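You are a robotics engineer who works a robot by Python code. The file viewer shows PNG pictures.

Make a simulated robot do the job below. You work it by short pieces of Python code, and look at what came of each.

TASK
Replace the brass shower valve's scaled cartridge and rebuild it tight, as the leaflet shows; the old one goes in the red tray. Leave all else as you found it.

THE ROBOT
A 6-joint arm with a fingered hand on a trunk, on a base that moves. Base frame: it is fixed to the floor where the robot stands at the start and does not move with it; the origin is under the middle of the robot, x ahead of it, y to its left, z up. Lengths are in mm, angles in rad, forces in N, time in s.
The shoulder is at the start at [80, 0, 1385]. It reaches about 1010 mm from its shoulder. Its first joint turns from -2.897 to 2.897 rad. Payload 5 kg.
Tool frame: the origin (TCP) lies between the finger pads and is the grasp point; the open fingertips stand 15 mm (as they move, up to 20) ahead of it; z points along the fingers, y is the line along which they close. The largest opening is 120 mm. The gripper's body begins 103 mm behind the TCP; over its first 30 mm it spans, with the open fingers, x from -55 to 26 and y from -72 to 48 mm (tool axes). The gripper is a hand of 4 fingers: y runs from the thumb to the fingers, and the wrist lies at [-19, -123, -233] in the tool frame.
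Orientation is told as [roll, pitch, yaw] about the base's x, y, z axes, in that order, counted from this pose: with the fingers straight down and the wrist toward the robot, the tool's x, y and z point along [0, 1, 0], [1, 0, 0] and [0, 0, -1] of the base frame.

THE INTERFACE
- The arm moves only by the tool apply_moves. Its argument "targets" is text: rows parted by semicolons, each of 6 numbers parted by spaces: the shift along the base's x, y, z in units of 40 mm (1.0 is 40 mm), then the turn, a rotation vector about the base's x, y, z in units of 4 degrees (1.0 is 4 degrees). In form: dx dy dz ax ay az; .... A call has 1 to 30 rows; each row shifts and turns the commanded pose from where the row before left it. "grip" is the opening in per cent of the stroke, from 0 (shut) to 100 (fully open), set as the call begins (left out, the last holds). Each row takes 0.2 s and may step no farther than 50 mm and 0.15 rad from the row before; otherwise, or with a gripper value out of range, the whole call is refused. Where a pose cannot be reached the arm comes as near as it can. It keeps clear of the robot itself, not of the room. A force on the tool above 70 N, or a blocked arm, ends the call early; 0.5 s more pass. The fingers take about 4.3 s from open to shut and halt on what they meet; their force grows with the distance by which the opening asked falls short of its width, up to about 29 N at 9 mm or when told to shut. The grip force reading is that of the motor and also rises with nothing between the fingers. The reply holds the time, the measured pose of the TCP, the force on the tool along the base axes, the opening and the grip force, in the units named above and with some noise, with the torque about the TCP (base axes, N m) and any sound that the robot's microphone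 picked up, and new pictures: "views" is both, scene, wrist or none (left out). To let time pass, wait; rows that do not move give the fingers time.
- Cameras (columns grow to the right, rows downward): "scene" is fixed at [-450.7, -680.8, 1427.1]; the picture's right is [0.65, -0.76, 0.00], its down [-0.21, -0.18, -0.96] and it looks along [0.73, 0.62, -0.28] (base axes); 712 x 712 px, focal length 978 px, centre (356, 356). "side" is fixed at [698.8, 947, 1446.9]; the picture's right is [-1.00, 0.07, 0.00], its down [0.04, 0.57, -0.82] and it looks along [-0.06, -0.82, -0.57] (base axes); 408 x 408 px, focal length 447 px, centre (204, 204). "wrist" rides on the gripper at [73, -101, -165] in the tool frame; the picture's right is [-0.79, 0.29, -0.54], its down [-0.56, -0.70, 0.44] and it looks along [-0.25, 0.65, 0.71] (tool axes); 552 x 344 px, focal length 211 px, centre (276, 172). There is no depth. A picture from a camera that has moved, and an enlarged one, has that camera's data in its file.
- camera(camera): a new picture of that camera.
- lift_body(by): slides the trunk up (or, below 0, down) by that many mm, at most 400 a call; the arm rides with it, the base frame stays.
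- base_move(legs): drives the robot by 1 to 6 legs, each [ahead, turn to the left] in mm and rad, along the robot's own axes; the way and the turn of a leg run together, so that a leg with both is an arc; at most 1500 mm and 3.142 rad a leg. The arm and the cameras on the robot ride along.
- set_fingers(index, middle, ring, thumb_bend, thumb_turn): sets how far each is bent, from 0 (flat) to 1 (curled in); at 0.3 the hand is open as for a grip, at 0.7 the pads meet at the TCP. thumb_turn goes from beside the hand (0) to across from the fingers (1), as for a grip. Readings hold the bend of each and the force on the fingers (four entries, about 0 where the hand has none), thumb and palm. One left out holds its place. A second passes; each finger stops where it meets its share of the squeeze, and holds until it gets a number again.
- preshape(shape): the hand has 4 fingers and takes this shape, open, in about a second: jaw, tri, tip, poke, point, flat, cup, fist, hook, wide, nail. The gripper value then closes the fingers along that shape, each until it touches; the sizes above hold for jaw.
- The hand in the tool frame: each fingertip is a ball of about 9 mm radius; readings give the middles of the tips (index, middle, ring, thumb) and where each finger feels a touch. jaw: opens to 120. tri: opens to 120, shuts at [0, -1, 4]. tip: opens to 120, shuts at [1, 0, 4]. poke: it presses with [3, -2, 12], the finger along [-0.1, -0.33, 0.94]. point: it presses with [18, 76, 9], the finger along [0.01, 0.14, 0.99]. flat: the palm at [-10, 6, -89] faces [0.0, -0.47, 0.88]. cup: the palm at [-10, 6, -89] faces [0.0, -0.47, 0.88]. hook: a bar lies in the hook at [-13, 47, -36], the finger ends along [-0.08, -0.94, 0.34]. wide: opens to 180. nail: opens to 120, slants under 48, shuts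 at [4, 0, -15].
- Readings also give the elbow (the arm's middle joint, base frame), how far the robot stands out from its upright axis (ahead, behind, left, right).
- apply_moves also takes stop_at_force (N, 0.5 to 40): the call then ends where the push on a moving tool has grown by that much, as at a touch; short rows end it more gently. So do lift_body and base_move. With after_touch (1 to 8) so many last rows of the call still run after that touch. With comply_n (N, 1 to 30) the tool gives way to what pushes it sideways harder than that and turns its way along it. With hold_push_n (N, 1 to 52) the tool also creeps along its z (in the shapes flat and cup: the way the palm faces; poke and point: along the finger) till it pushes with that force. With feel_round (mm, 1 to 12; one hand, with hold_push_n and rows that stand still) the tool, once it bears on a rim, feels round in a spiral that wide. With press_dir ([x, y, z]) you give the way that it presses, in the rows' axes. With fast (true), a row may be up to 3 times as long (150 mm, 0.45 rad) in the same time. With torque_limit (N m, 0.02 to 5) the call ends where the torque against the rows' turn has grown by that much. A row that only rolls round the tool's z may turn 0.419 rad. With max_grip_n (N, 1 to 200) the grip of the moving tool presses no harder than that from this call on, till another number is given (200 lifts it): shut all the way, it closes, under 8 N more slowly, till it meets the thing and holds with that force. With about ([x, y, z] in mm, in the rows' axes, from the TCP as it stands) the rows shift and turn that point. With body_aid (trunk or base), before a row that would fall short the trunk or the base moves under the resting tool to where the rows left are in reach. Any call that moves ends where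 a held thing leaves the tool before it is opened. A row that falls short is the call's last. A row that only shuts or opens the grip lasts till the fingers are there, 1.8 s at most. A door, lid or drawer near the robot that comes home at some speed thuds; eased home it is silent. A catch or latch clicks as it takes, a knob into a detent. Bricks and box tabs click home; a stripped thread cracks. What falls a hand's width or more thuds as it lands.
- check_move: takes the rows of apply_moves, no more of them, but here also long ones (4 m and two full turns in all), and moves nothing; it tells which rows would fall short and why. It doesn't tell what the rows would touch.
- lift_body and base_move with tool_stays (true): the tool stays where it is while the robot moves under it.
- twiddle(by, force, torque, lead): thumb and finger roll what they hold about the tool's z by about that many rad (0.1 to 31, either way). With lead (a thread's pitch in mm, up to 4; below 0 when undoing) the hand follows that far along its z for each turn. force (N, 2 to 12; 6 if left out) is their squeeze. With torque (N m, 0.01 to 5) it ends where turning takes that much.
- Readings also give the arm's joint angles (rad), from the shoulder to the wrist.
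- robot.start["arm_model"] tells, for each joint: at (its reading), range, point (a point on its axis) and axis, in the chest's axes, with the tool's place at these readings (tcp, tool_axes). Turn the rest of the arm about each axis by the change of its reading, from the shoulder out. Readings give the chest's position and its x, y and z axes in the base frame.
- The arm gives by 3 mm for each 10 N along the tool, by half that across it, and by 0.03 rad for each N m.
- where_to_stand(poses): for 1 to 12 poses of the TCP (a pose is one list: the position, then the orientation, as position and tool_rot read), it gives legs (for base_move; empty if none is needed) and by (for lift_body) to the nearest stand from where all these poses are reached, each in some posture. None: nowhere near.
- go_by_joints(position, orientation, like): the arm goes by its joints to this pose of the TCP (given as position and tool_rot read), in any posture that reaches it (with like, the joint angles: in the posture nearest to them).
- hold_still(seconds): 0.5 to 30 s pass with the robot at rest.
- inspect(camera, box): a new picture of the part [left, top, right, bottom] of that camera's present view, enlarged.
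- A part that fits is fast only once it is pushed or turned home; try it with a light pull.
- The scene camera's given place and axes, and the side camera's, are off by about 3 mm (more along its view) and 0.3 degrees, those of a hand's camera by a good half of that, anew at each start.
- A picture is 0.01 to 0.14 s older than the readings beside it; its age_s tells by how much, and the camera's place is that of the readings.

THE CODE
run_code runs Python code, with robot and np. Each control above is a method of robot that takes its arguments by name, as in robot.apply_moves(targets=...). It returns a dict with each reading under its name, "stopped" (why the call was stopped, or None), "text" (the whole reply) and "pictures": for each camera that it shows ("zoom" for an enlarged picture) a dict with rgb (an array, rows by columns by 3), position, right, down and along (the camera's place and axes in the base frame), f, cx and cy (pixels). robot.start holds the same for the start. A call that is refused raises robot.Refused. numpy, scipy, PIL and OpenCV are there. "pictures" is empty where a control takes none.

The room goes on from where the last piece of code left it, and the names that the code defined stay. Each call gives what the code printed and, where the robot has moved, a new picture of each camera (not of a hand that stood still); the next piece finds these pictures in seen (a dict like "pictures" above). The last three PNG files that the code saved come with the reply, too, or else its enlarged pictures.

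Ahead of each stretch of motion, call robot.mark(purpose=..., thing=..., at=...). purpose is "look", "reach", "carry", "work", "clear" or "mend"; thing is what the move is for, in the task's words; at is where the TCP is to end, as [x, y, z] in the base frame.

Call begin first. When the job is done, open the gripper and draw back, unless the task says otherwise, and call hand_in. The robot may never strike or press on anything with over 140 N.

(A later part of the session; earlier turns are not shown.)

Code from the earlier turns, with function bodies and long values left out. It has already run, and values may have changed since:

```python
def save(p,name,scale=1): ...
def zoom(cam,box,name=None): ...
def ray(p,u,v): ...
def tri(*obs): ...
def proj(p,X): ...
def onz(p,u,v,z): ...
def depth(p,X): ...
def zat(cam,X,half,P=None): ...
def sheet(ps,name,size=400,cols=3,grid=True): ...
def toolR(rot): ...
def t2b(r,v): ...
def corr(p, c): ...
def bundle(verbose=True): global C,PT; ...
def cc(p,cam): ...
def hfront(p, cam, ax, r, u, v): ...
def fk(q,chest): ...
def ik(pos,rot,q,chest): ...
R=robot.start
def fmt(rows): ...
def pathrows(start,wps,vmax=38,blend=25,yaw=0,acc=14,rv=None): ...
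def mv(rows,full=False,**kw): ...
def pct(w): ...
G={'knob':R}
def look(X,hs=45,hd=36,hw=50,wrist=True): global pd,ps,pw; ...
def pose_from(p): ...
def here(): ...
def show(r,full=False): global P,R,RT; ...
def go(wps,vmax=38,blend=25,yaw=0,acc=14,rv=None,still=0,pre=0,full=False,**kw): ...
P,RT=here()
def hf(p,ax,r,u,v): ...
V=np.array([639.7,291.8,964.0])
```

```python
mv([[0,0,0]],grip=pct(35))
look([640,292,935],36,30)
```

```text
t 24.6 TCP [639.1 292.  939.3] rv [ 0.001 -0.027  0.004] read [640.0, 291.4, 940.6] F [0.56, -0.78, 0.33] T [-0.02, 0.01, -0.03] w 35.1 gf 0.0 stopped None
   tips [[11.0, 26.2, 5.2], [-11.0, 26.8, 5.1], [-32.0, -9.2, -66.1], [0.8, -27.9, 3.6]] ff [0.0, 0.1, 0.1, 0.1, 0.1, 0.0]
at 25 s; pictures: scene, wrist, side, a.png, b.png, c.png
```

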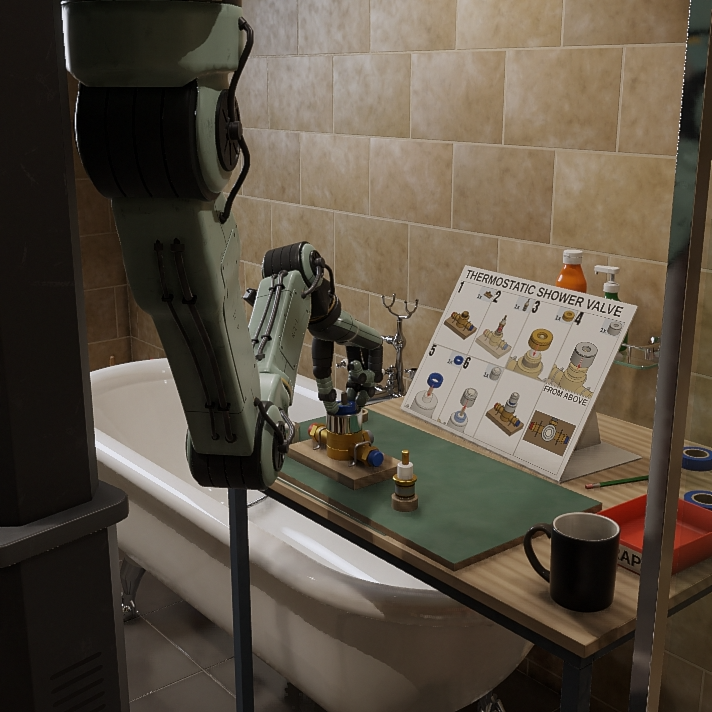

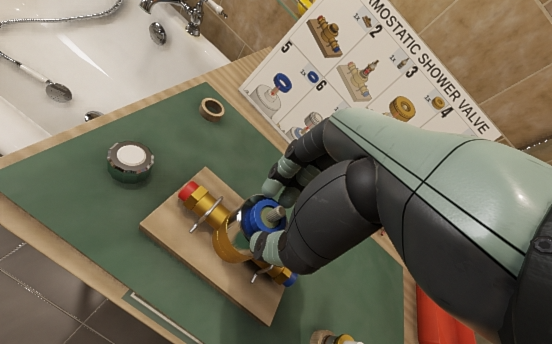

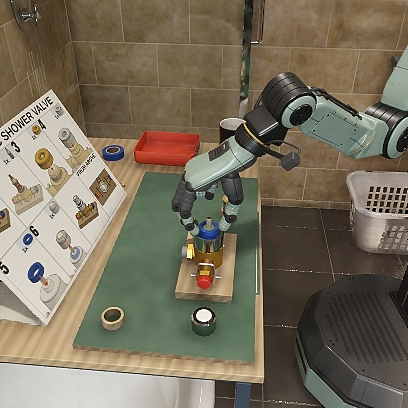

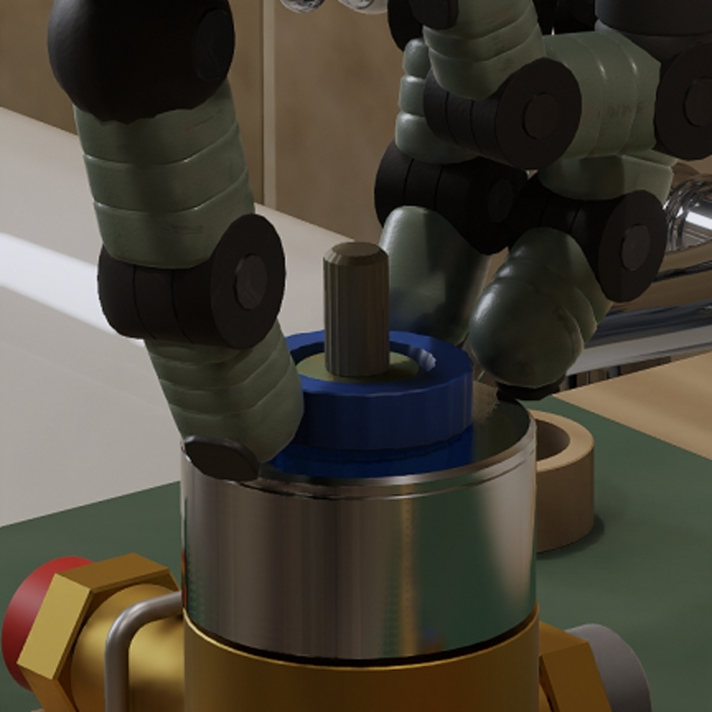

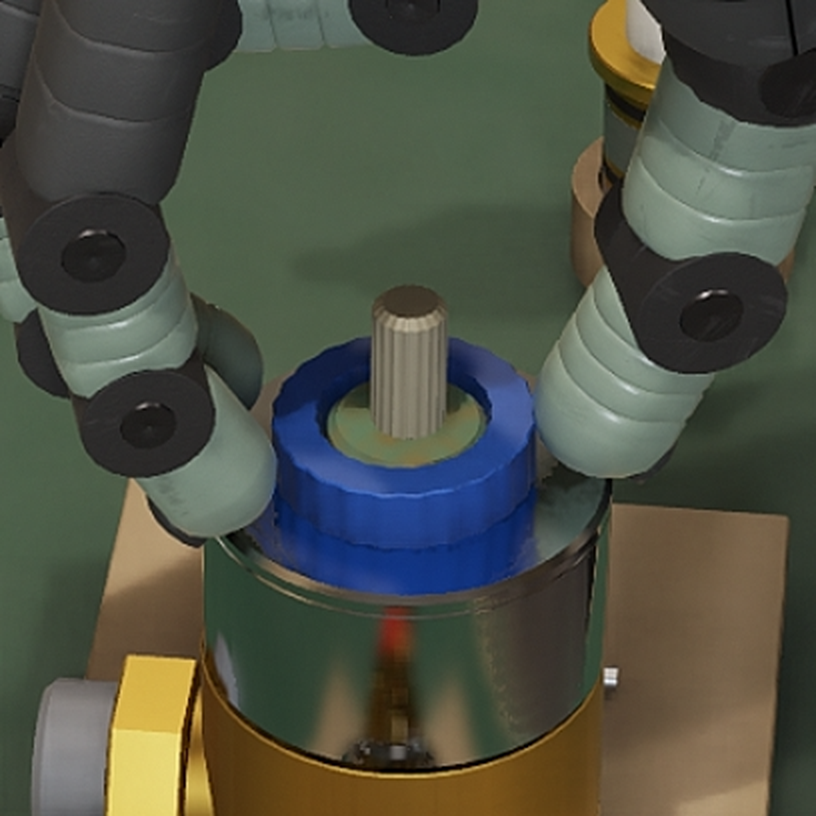

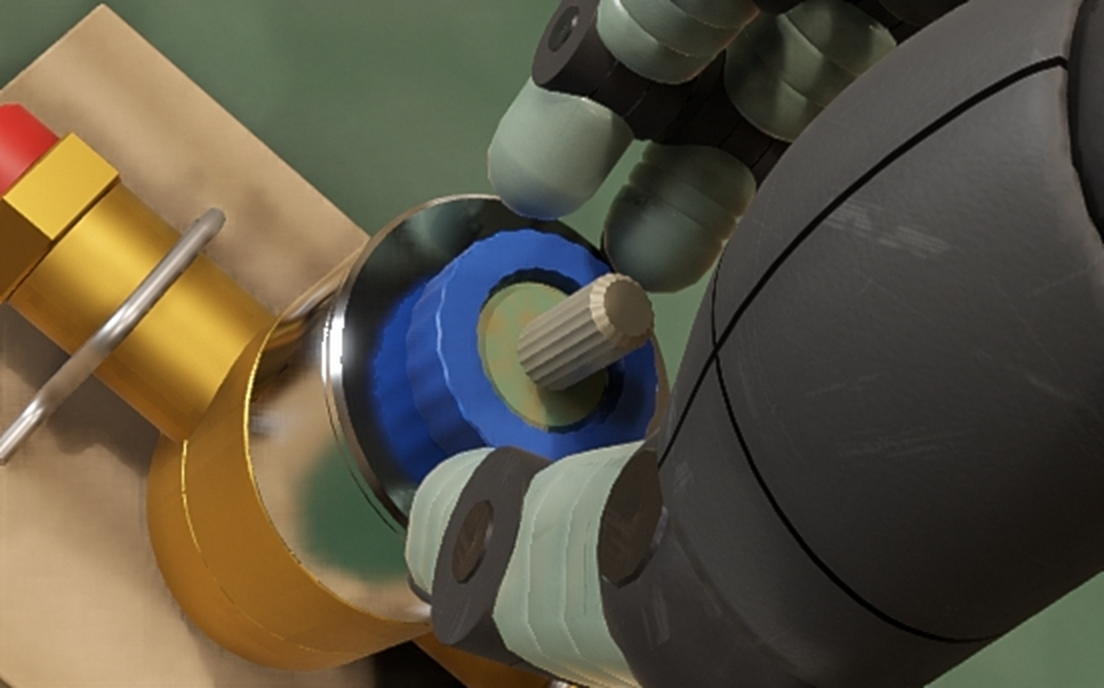

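```python
print('ring top',hf(ps,V,18,357,395),hf(pd,V,18,402,495),'bottom',hf(ps,V,18,357,451),hf(pd,V,18,400,549))
mv([[0.3,0,1.7]])
```

```text
ring top 934.9 934.5 bottom 925.6 925.2
t 25.4 TCP [639.8 289.3 941.1] rv [ 0.001 -0.026  0.002] read [640.5, 291.1, 940.5] F [-0.3, -0.1, 0.5] T [-0.02, 0.01, 0.04] w 35.1 gf 0.1 stopped None
   tips [[11.4, 27.6, 5.0], [-11.3, 25.6, 5.4], [-33.0, -7.6, -65.7], [0.8, -27.9, 3.6]] ff [0.1, 0.1, 0.0, 0.0, 0.4, 0.0]
    {'touch': [None, None, None, [-0.2, -19.3, 3.2]]}
at 25 s; pictures: scene, wrist, side
```

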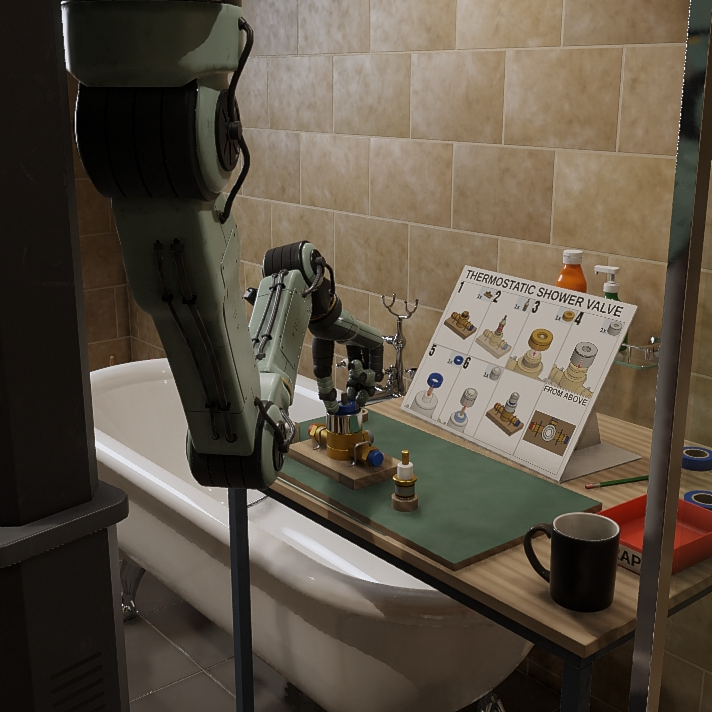

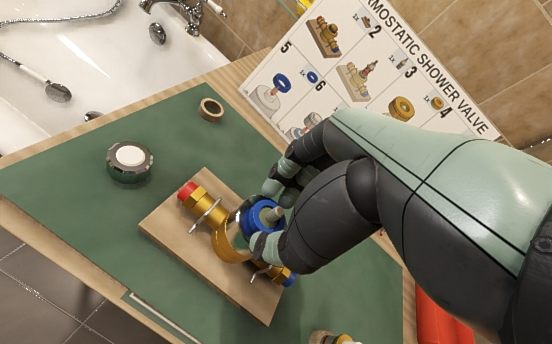

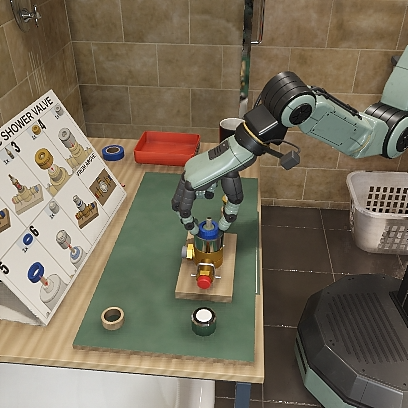

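```python
mv([[0,0,0]],grip=0,max_grip_n=10)
G['ring']=R
t=R.get('touch')
if t and all(x is not None and x[2]<9.5 for x in (t[0],t[1],t[3])):
    robot.mark(purpose='work',thing='blue ring',at=[640,291.5,980])
    mv([[0,0,2]]*4,stop_at_force=20)
look([640,292,935],36,30)
```

```text
t 26.7 TCP [640.2 292.2 941.7] rv [ 0.002 -0.03   0.002] read [641.2, 292.7, 941.4] F [-0.21, -0.14, 0.69] T [-0.02, -0.02, -0.03] w 27.7 gf 9.0 stopped None
   tips [[11.1, 20.7, 5.4], [-11.3, 19.6, 3.5], [-33.1, -8.2, -71.9], [0.3, -25.2, 3.9]] ff [3.1, 3.8, 0.2, 0.0, 6.7, 0.0]
    {'touch': [[8.9, 15.2, 9.5], [-7.8, 14.4, 9.4], None, [-0.3, -17.7, 3.3]], 'heard': 'snap'}
at 27 s; pictures: scene, wrist, side, a.png, b.png, c.png
```

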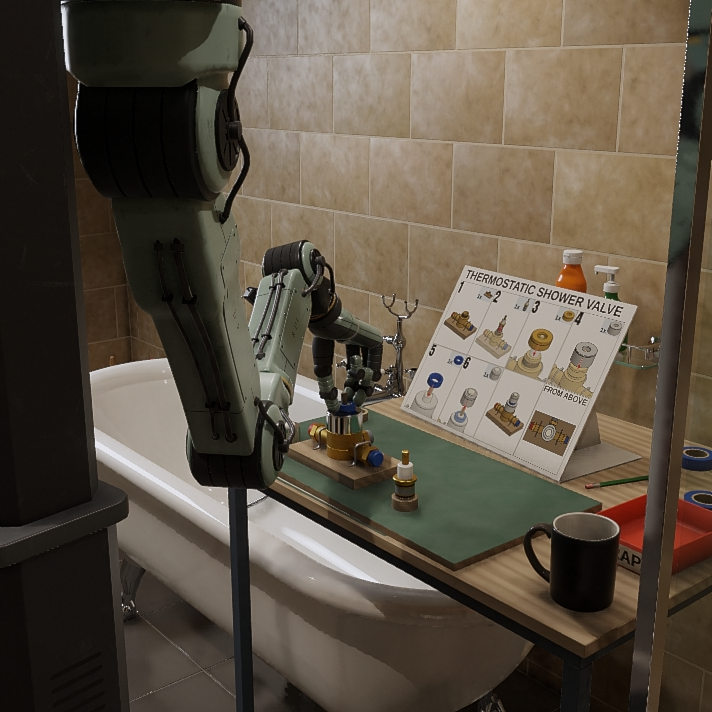

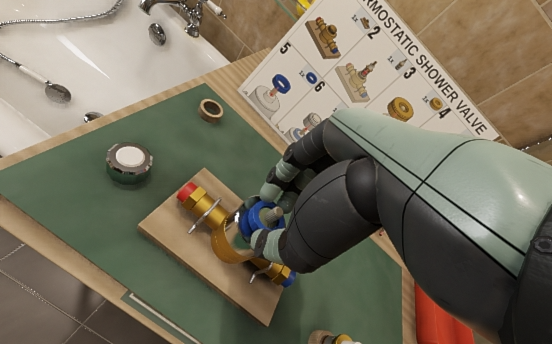

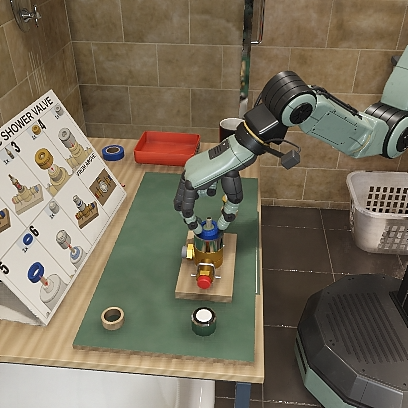

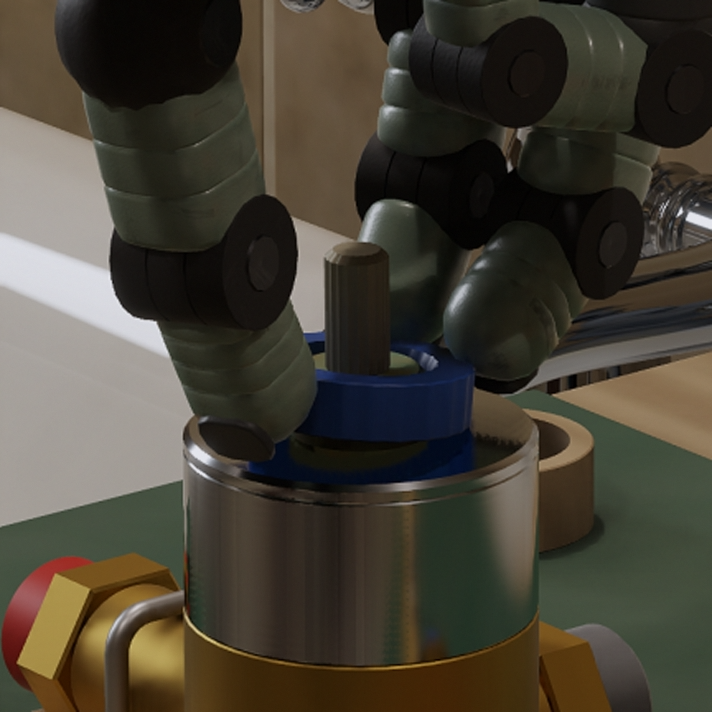

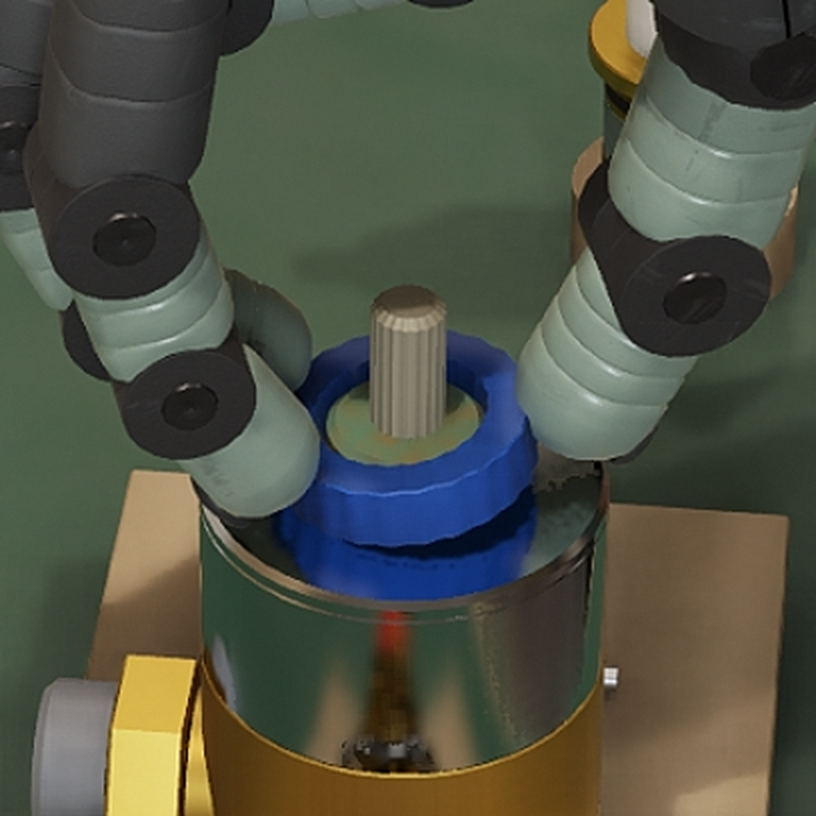

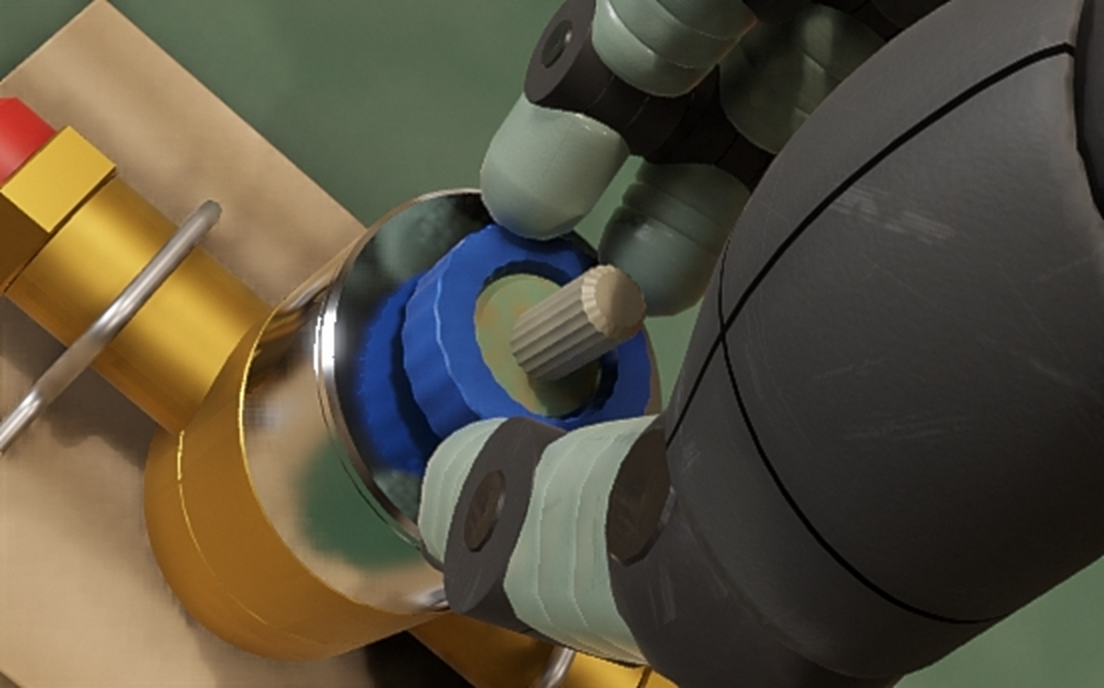

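```python
print('nail',tri((ps,252,459),(pd,620,462)),tri((ps,505,393),(pd,240,400)))
robot.mark(purpose='mend',thing='blue ring',at=[640,291.5,938.7])
mv([[0,0,0],[0,0,-1.3],[0,0,-1.3]],grip=pct(34))
mv([[0,0,0]],grip=0,max_grip_n=5)
look([640,292,935],36,30)
```

```text
nail (array([611.094, 290.656, 924.826]), [1.64, 1.64]) (array([661.177, 278.643, 926.988]), [0.82, 0.82])
t 28.4 TCP [640.3 291.2 938. ] rv [ 0.002 -0.026  0.002] read [641.5, 291.5, 939.1] F [-0.3, 0.5, -0.2] T [0.01, 0.02, 0.04] w 33.7 gf 0.0 stopped None
   tips [[10.6, 25.6, 5.3], [-11.0, 26.3, 4.1], [-32.7, -8.0, -66.3], [-0.1, -28.3, 4.1]] ff [0.0, 0.1, 0.0, 0.1, 0.4, 0.1]
    {'touch': [None, None, None, [-1.2, -18.1, 4.2]]}
t 29.5 TCP [640.2 291.2 938.5] rv [ 0.002 -0.027  0.002] read [641.4, 291.5, 939.5] F [-0.05, -0.19, 0.74] T [0.03, -0.01, 0.02] w 28.2 gf 4.5 stopped None
   tips [[10.9, 21.6, 4.7], [-11.2, 22.3, 4.7], [-33.2, -7.6, -70.6], [0.3, -26.0, 3.4]] ff [2.9, 2.7, 0.1, 0.0, 5.2, 0.0]
    {'touch': [[7.8, 14.8, 6.7], [-8.4, 15.7, 6.8], None, [-0.5, -18.7, 5.6]]}
at 30 s; pictures: scene, wrist, side, a.png, b.png, c.png
```

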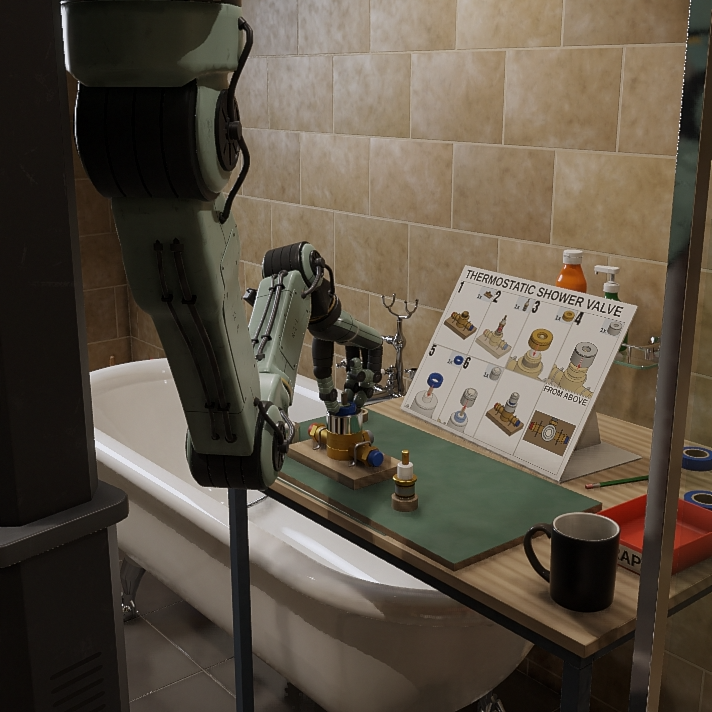

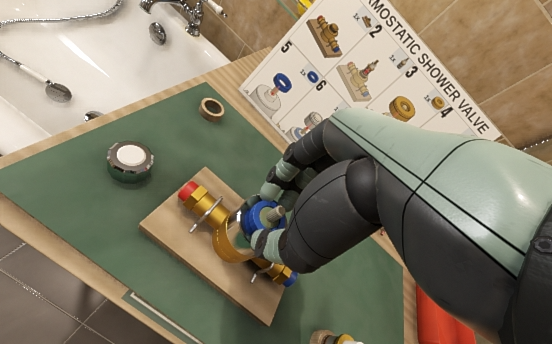

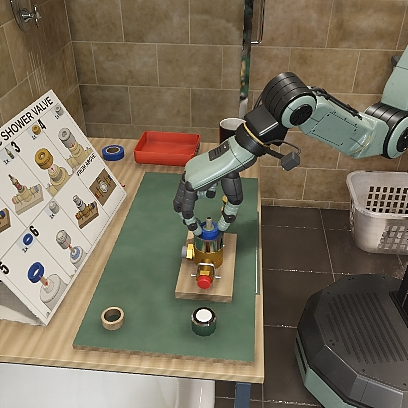

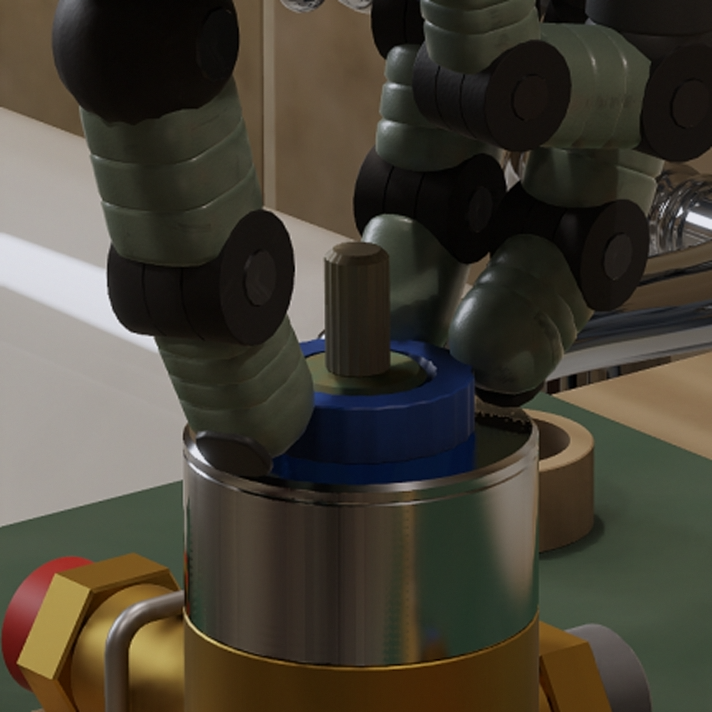

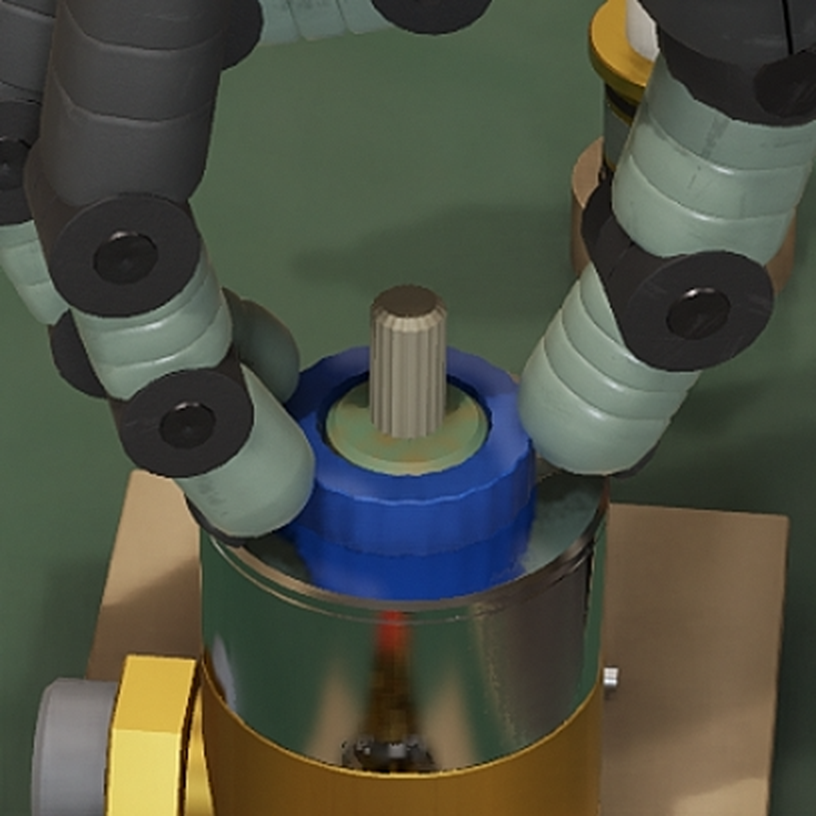

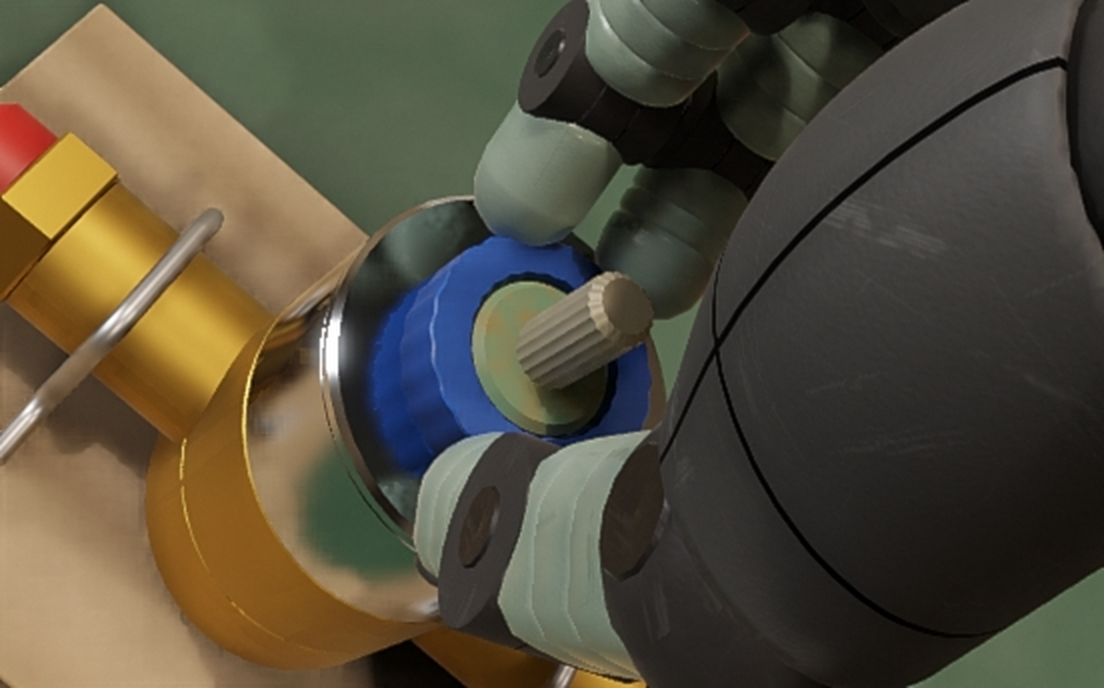

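```python
G['ring']=R
robot.mark(purpose='work',thing='blue ring',at=[640,291.5,960])
mv([[0,0,2],[0,0,3],[0,0,4],[0,0,4],[0,0,5],[0,0,4]])
look([640,292,945],36,30)
```

```text
t 30.8 TCP [640.7 290.7 956.3] rv [ 0.003 -0.026  0.003] read [641.3, 292.0, 956.4] F [-0.9, 0.2, 0.1] T [0.03, 0.04, 0.01] w 21.7 gf 0.0 stopped stopped in row 6: the held thing left the tool; the commanded pose is now the measured one
   tips [[11.4, 18.3, 4.2], [-10.7, 19.0, 4.3], [-33.1, -6.9, -71.7], [0.8, -19.8, 3.8]] ff [0.0, 0.1, 0.0, 0.0, 0.0, 0.1]
at 31 s; pictures: scene, wrist, side, a.png, b.png, c.png
```

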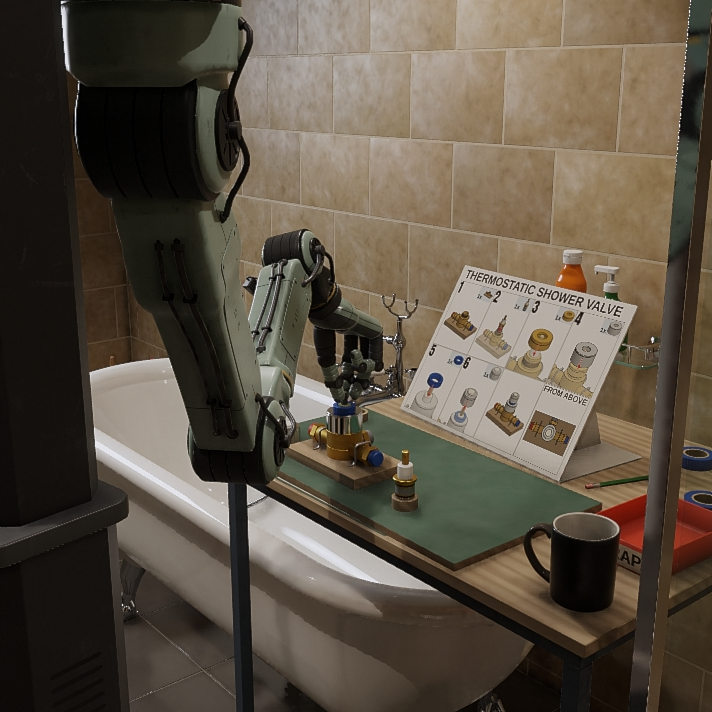

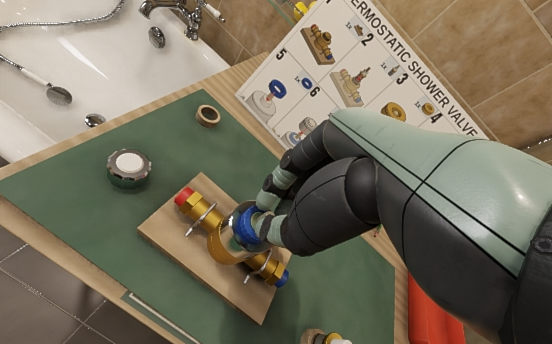

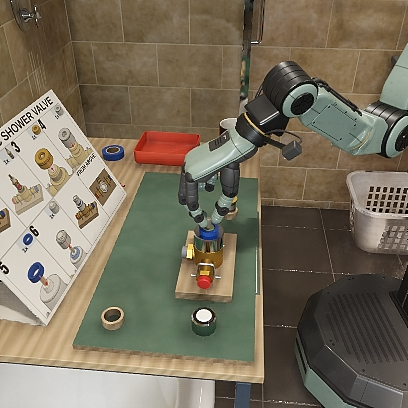

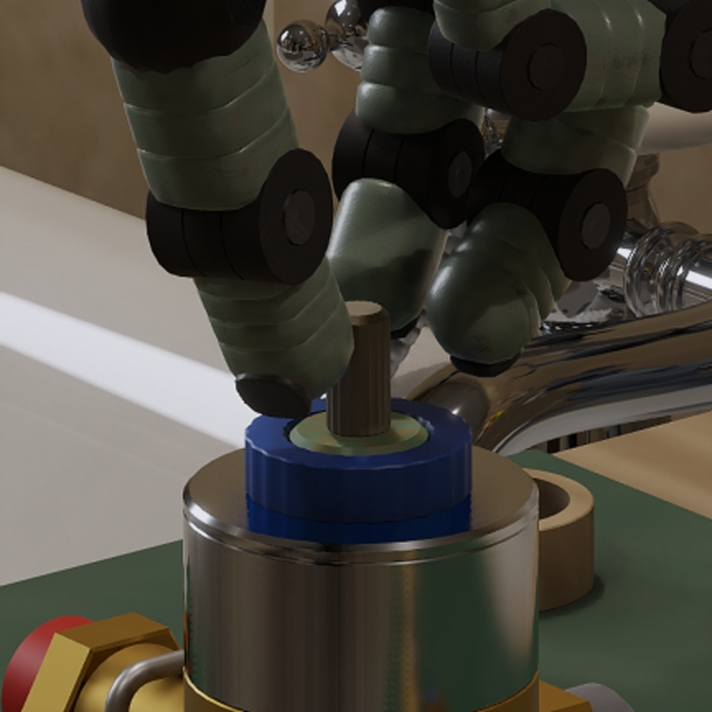

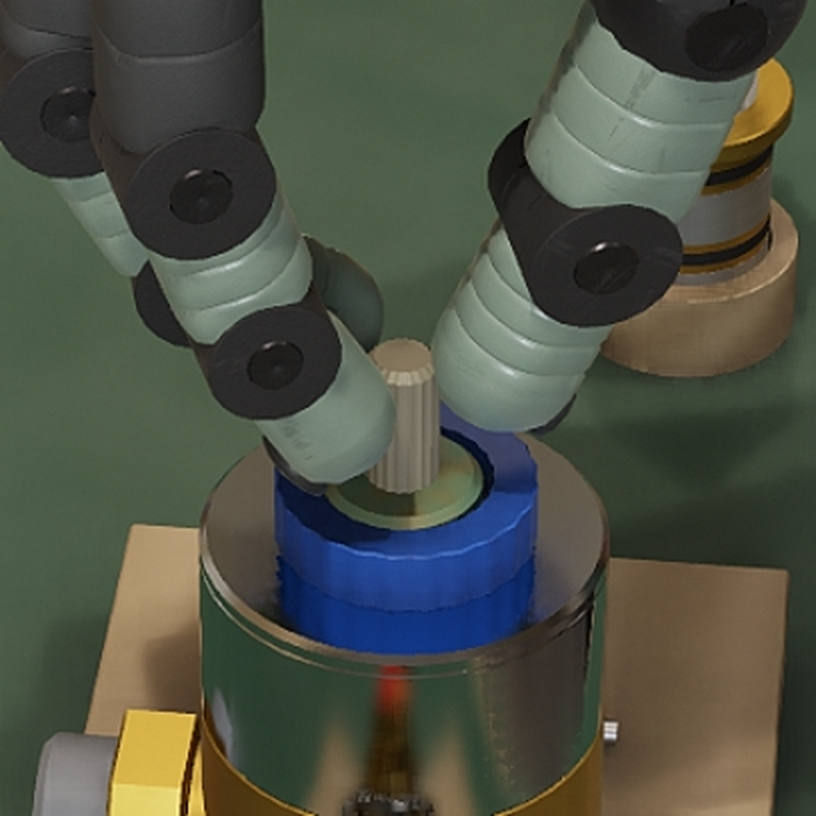

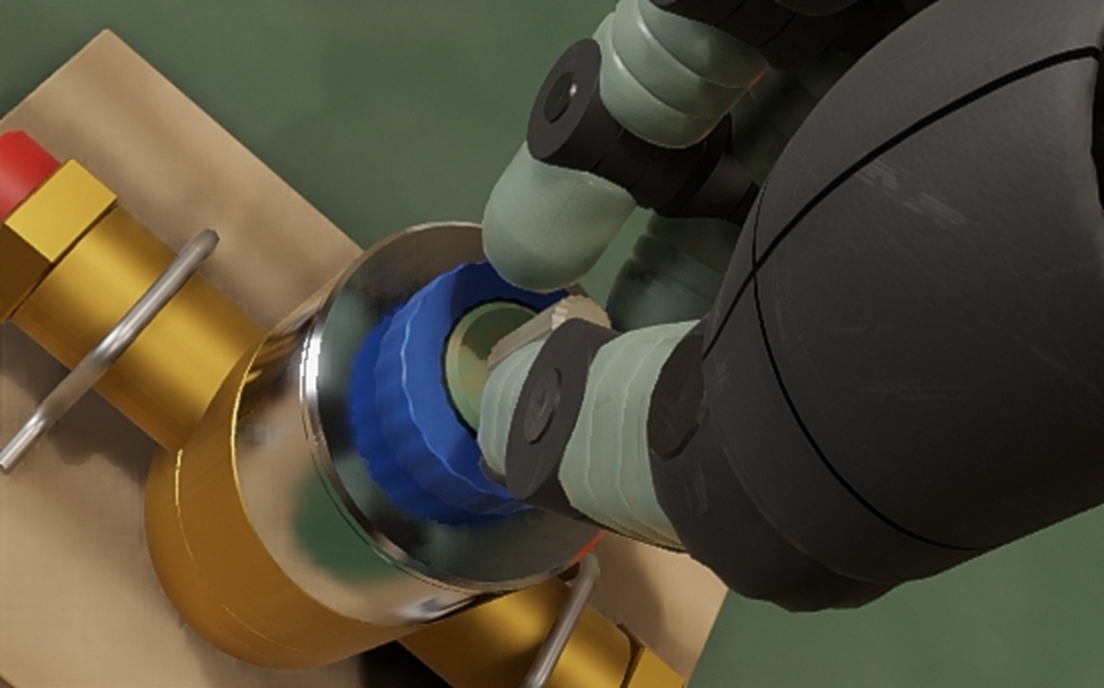

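```python
robot.mark(purpose='mend',thing='blue ring',at=[640,289,975])
mv([[0,0,0],[0,-0.5,4,0,0.009,0],[0,-1,9,-0.003,0.009,-0.003],[0,-0.5,6,0,0.008,0]],grip=pct(45))
show(robot.preshape(shape='nail'))
mv([[0,0,0]],grip=pct(46))
look([640,292,965],50,42)
```

```text
t 33.5 TCP [640.1 289.1 976.7] rv [ 0.002 -0.     0.003] read [641.5, 288.6, 976.8] F [0.2, 0.3, -1.0] T [0.01, -0.02, -0.03] w 44.4 gf 0.1 stopped None
   tips [[11.2, 32.6, 4.8], [-11.1, 31.9, 4.6], [-33.1, -8.0, -66.1], [-0.3, -32.7, 2.9]] ff [0.1, 0.1, 0.1, 0.0, 0.0, 0.0]
t 34.4 TCP [640.  289.2 976.6] rv [ 0.002 -0.     0.003] read [641.3, 288.7, 976.7] F [0.0, 0.9, 0.0] T [0.03, 0.0, -0.01] w 112.6 gf 0.1 stopped None
   tips [[0.0, 66.9, 3.0], [-10.8, -5.3, -51.0], [-33.1, -8.0, -66.1], [0.2, -69.2, 1.6]] ff [0.0, 0.1, 0.0, 0.1, 0.1, 0.0]
t 36.5 TCP [640.  289.2 976.6] rv [ 0.002 -0.     0.003] read [641.3, 288.7, 976.6] F [-0.03, -0.19, 0.03] T [0.01, -0.01, 0.01] w 46.9 gf 0.2 stopped None
   tips [[2.1, 32.0, -15.2], [-10.9, -5.7, -54.7], [-33.1, -8.0, -66.1], [2.6, -33.0, -16.1]] ff [0.1, 0.1, 0.0, 0.0, 0.0, 0.0]
at 36 s; pictures: scene, wrist, side, a.png, b.png, c.png
```

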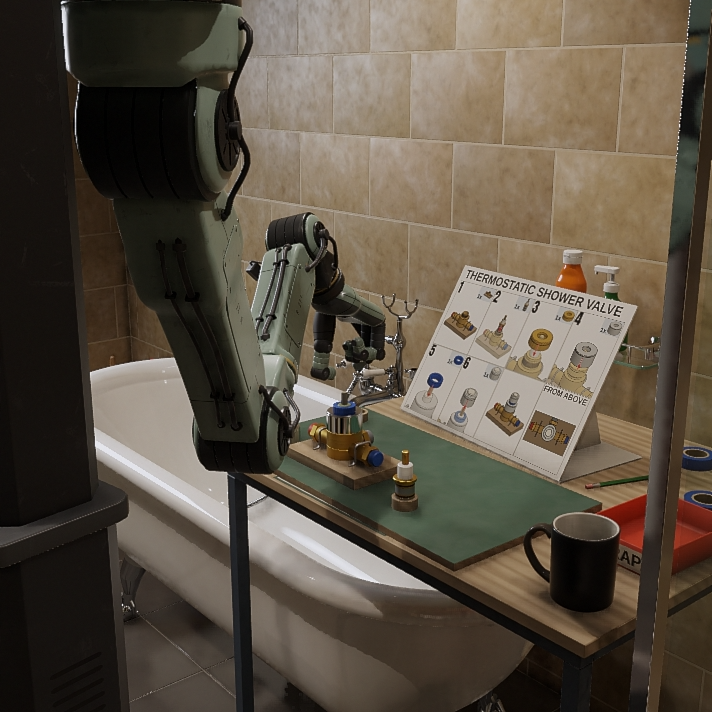

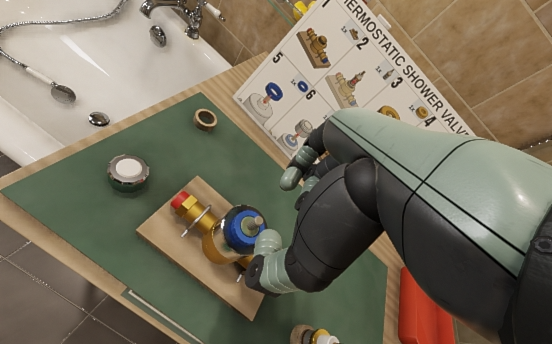

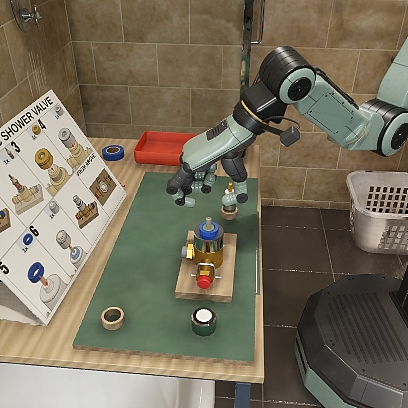

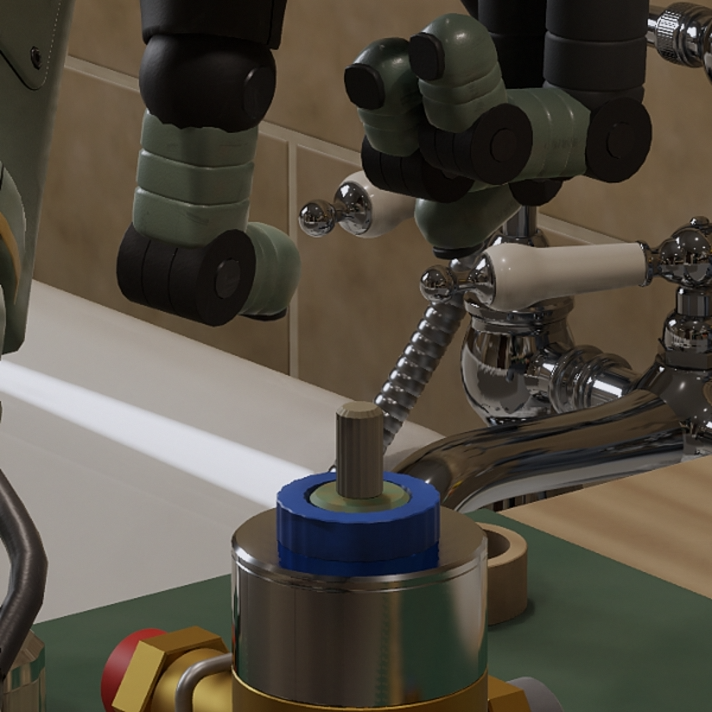

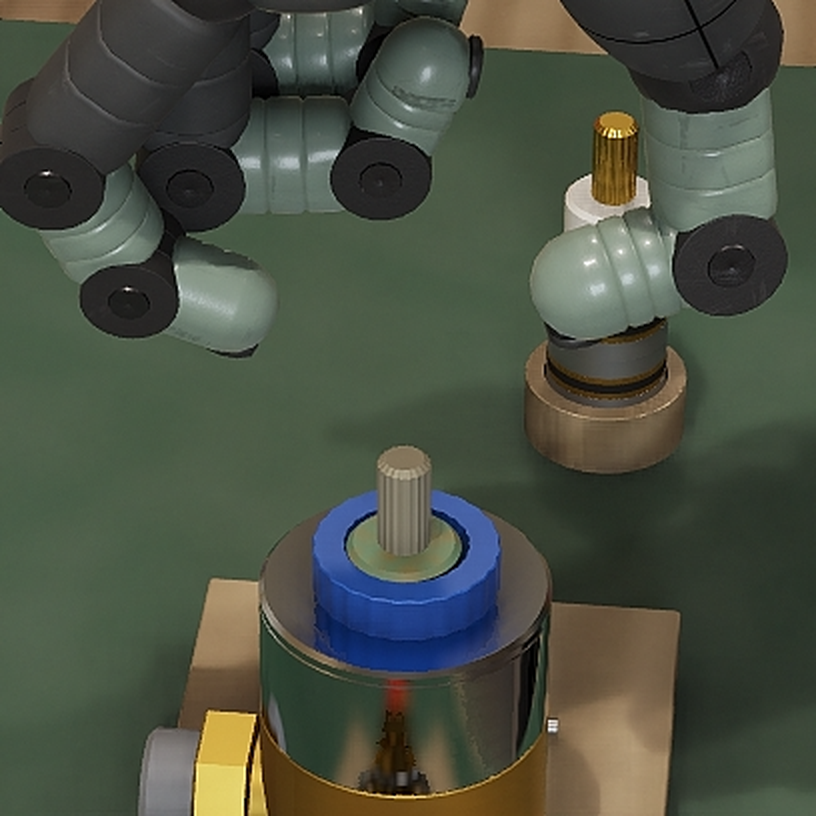

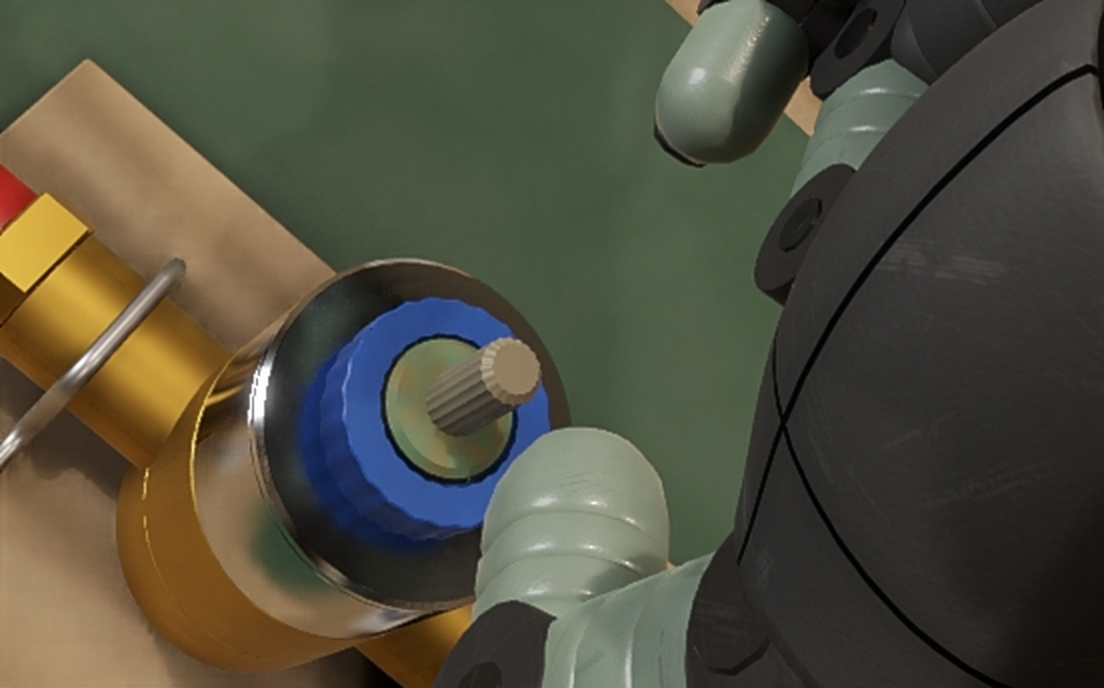

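```python
def tool(X): return (RT.T@(np.array(X)-P)).round(1)
def ony(p,u,v,y):
    o,d=ray(p,u,v);return o+d*(y-o[1])/d[1]
for x in (-2,0):
    X=ony(pd,380,180,P[1]+x);print('mid DIP face',tool(X),proj(ps,X))
X=ony(pd,128,301,P[1]+12);print('idx DIP',tool(X))
print('idx',tool(tri((pd,230,303),(pw,718,102),(ps,455,208))[0]),'th',tool(tri((pd,578,287),(ps,256,274),(pw,573,515))[0]))
print('idx nail',tool(tri((pd,250,352),(ps,452,256))[0]),'th nail',tool(tri((pd,560,341),(ps,272,319))[0]))
print('spindle',tri((ps,359,407),(pd,404,459),(pw,512,370)))
print(tool([639.7,291.8,953.5]))
```

```text
mid DIP face [ -2.    4.9 -37. ] [387.337 142.225]
mid DIP face [  0.    5.  -38.3] [380.934 134.659]
idx DIP [ 11.9  51.6 -22.2]
idx [  2.6  32.7 -14.7] th [  3.2 -32.  -14.6]
idx nail [ 2.1 29.9 -3.8] th nail [  2.9 -28.2  -3.2]
spindle (array([640.105, 291.746, 953.061]), [0.09, 0.32, 0.41])
[ 2.5 -0.3 23.1]
at 36 s; pictures: none, as the robot has not moved
```

```python
V=np.array([639.9,291.8,964.0])
robot.mark(purpose='reach',thing='blue ring',at=[640,288.3,920])
go([[640.0,288.3,922.5]],vmax=16,acc=7,grip=pct(39.5))
mv([[0,0,0]]*4,hold_push_n=3)
look([640,292,935],36,30)
```

```text
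t 37.9 TCP [638.9 287.6 922.6] rv [-0.    -0.001  0.   ] read [640.5, 288.4, 922.4] F [0.1, -0.8, -0.3] T [0.0, 0.02, -0.01] w 40.0 gf 0.0 stopped None
   tips [[3.0, 28.2, -15.3], [-12.1, -4.1, -55.8], [-33.1, -8.0, -66.1], [2.3, -29.5, -17.3]] ff [0.1, 0.1, 0.0, 0.1, 0.0, 0.0]
t 39.0 TCP [640.2 288.  918.7] rv [ 0.001 -0.002  0.003] read [640.3, 288.3, 918.5] F [-0.12, -0.06, -0.04] T [-0.01, -0.04, -0.02] w 40.0 gf 0.0 stopped None
   tips [[3.0, 28.2, -15.3], [-12.1, -4.1, -55.8], [-33.1, -8.0, -66.1], [2.3, -29.5, -17.3]] ff [1.4, 0.1, 0.0, 0.0, 0.0, 0.0]
    {'touch': [[7.9, 23.9, -5.9], None, None, None]}
at 39 s; pictures: scene, wrist, side, a.png, b.png, c.png
```

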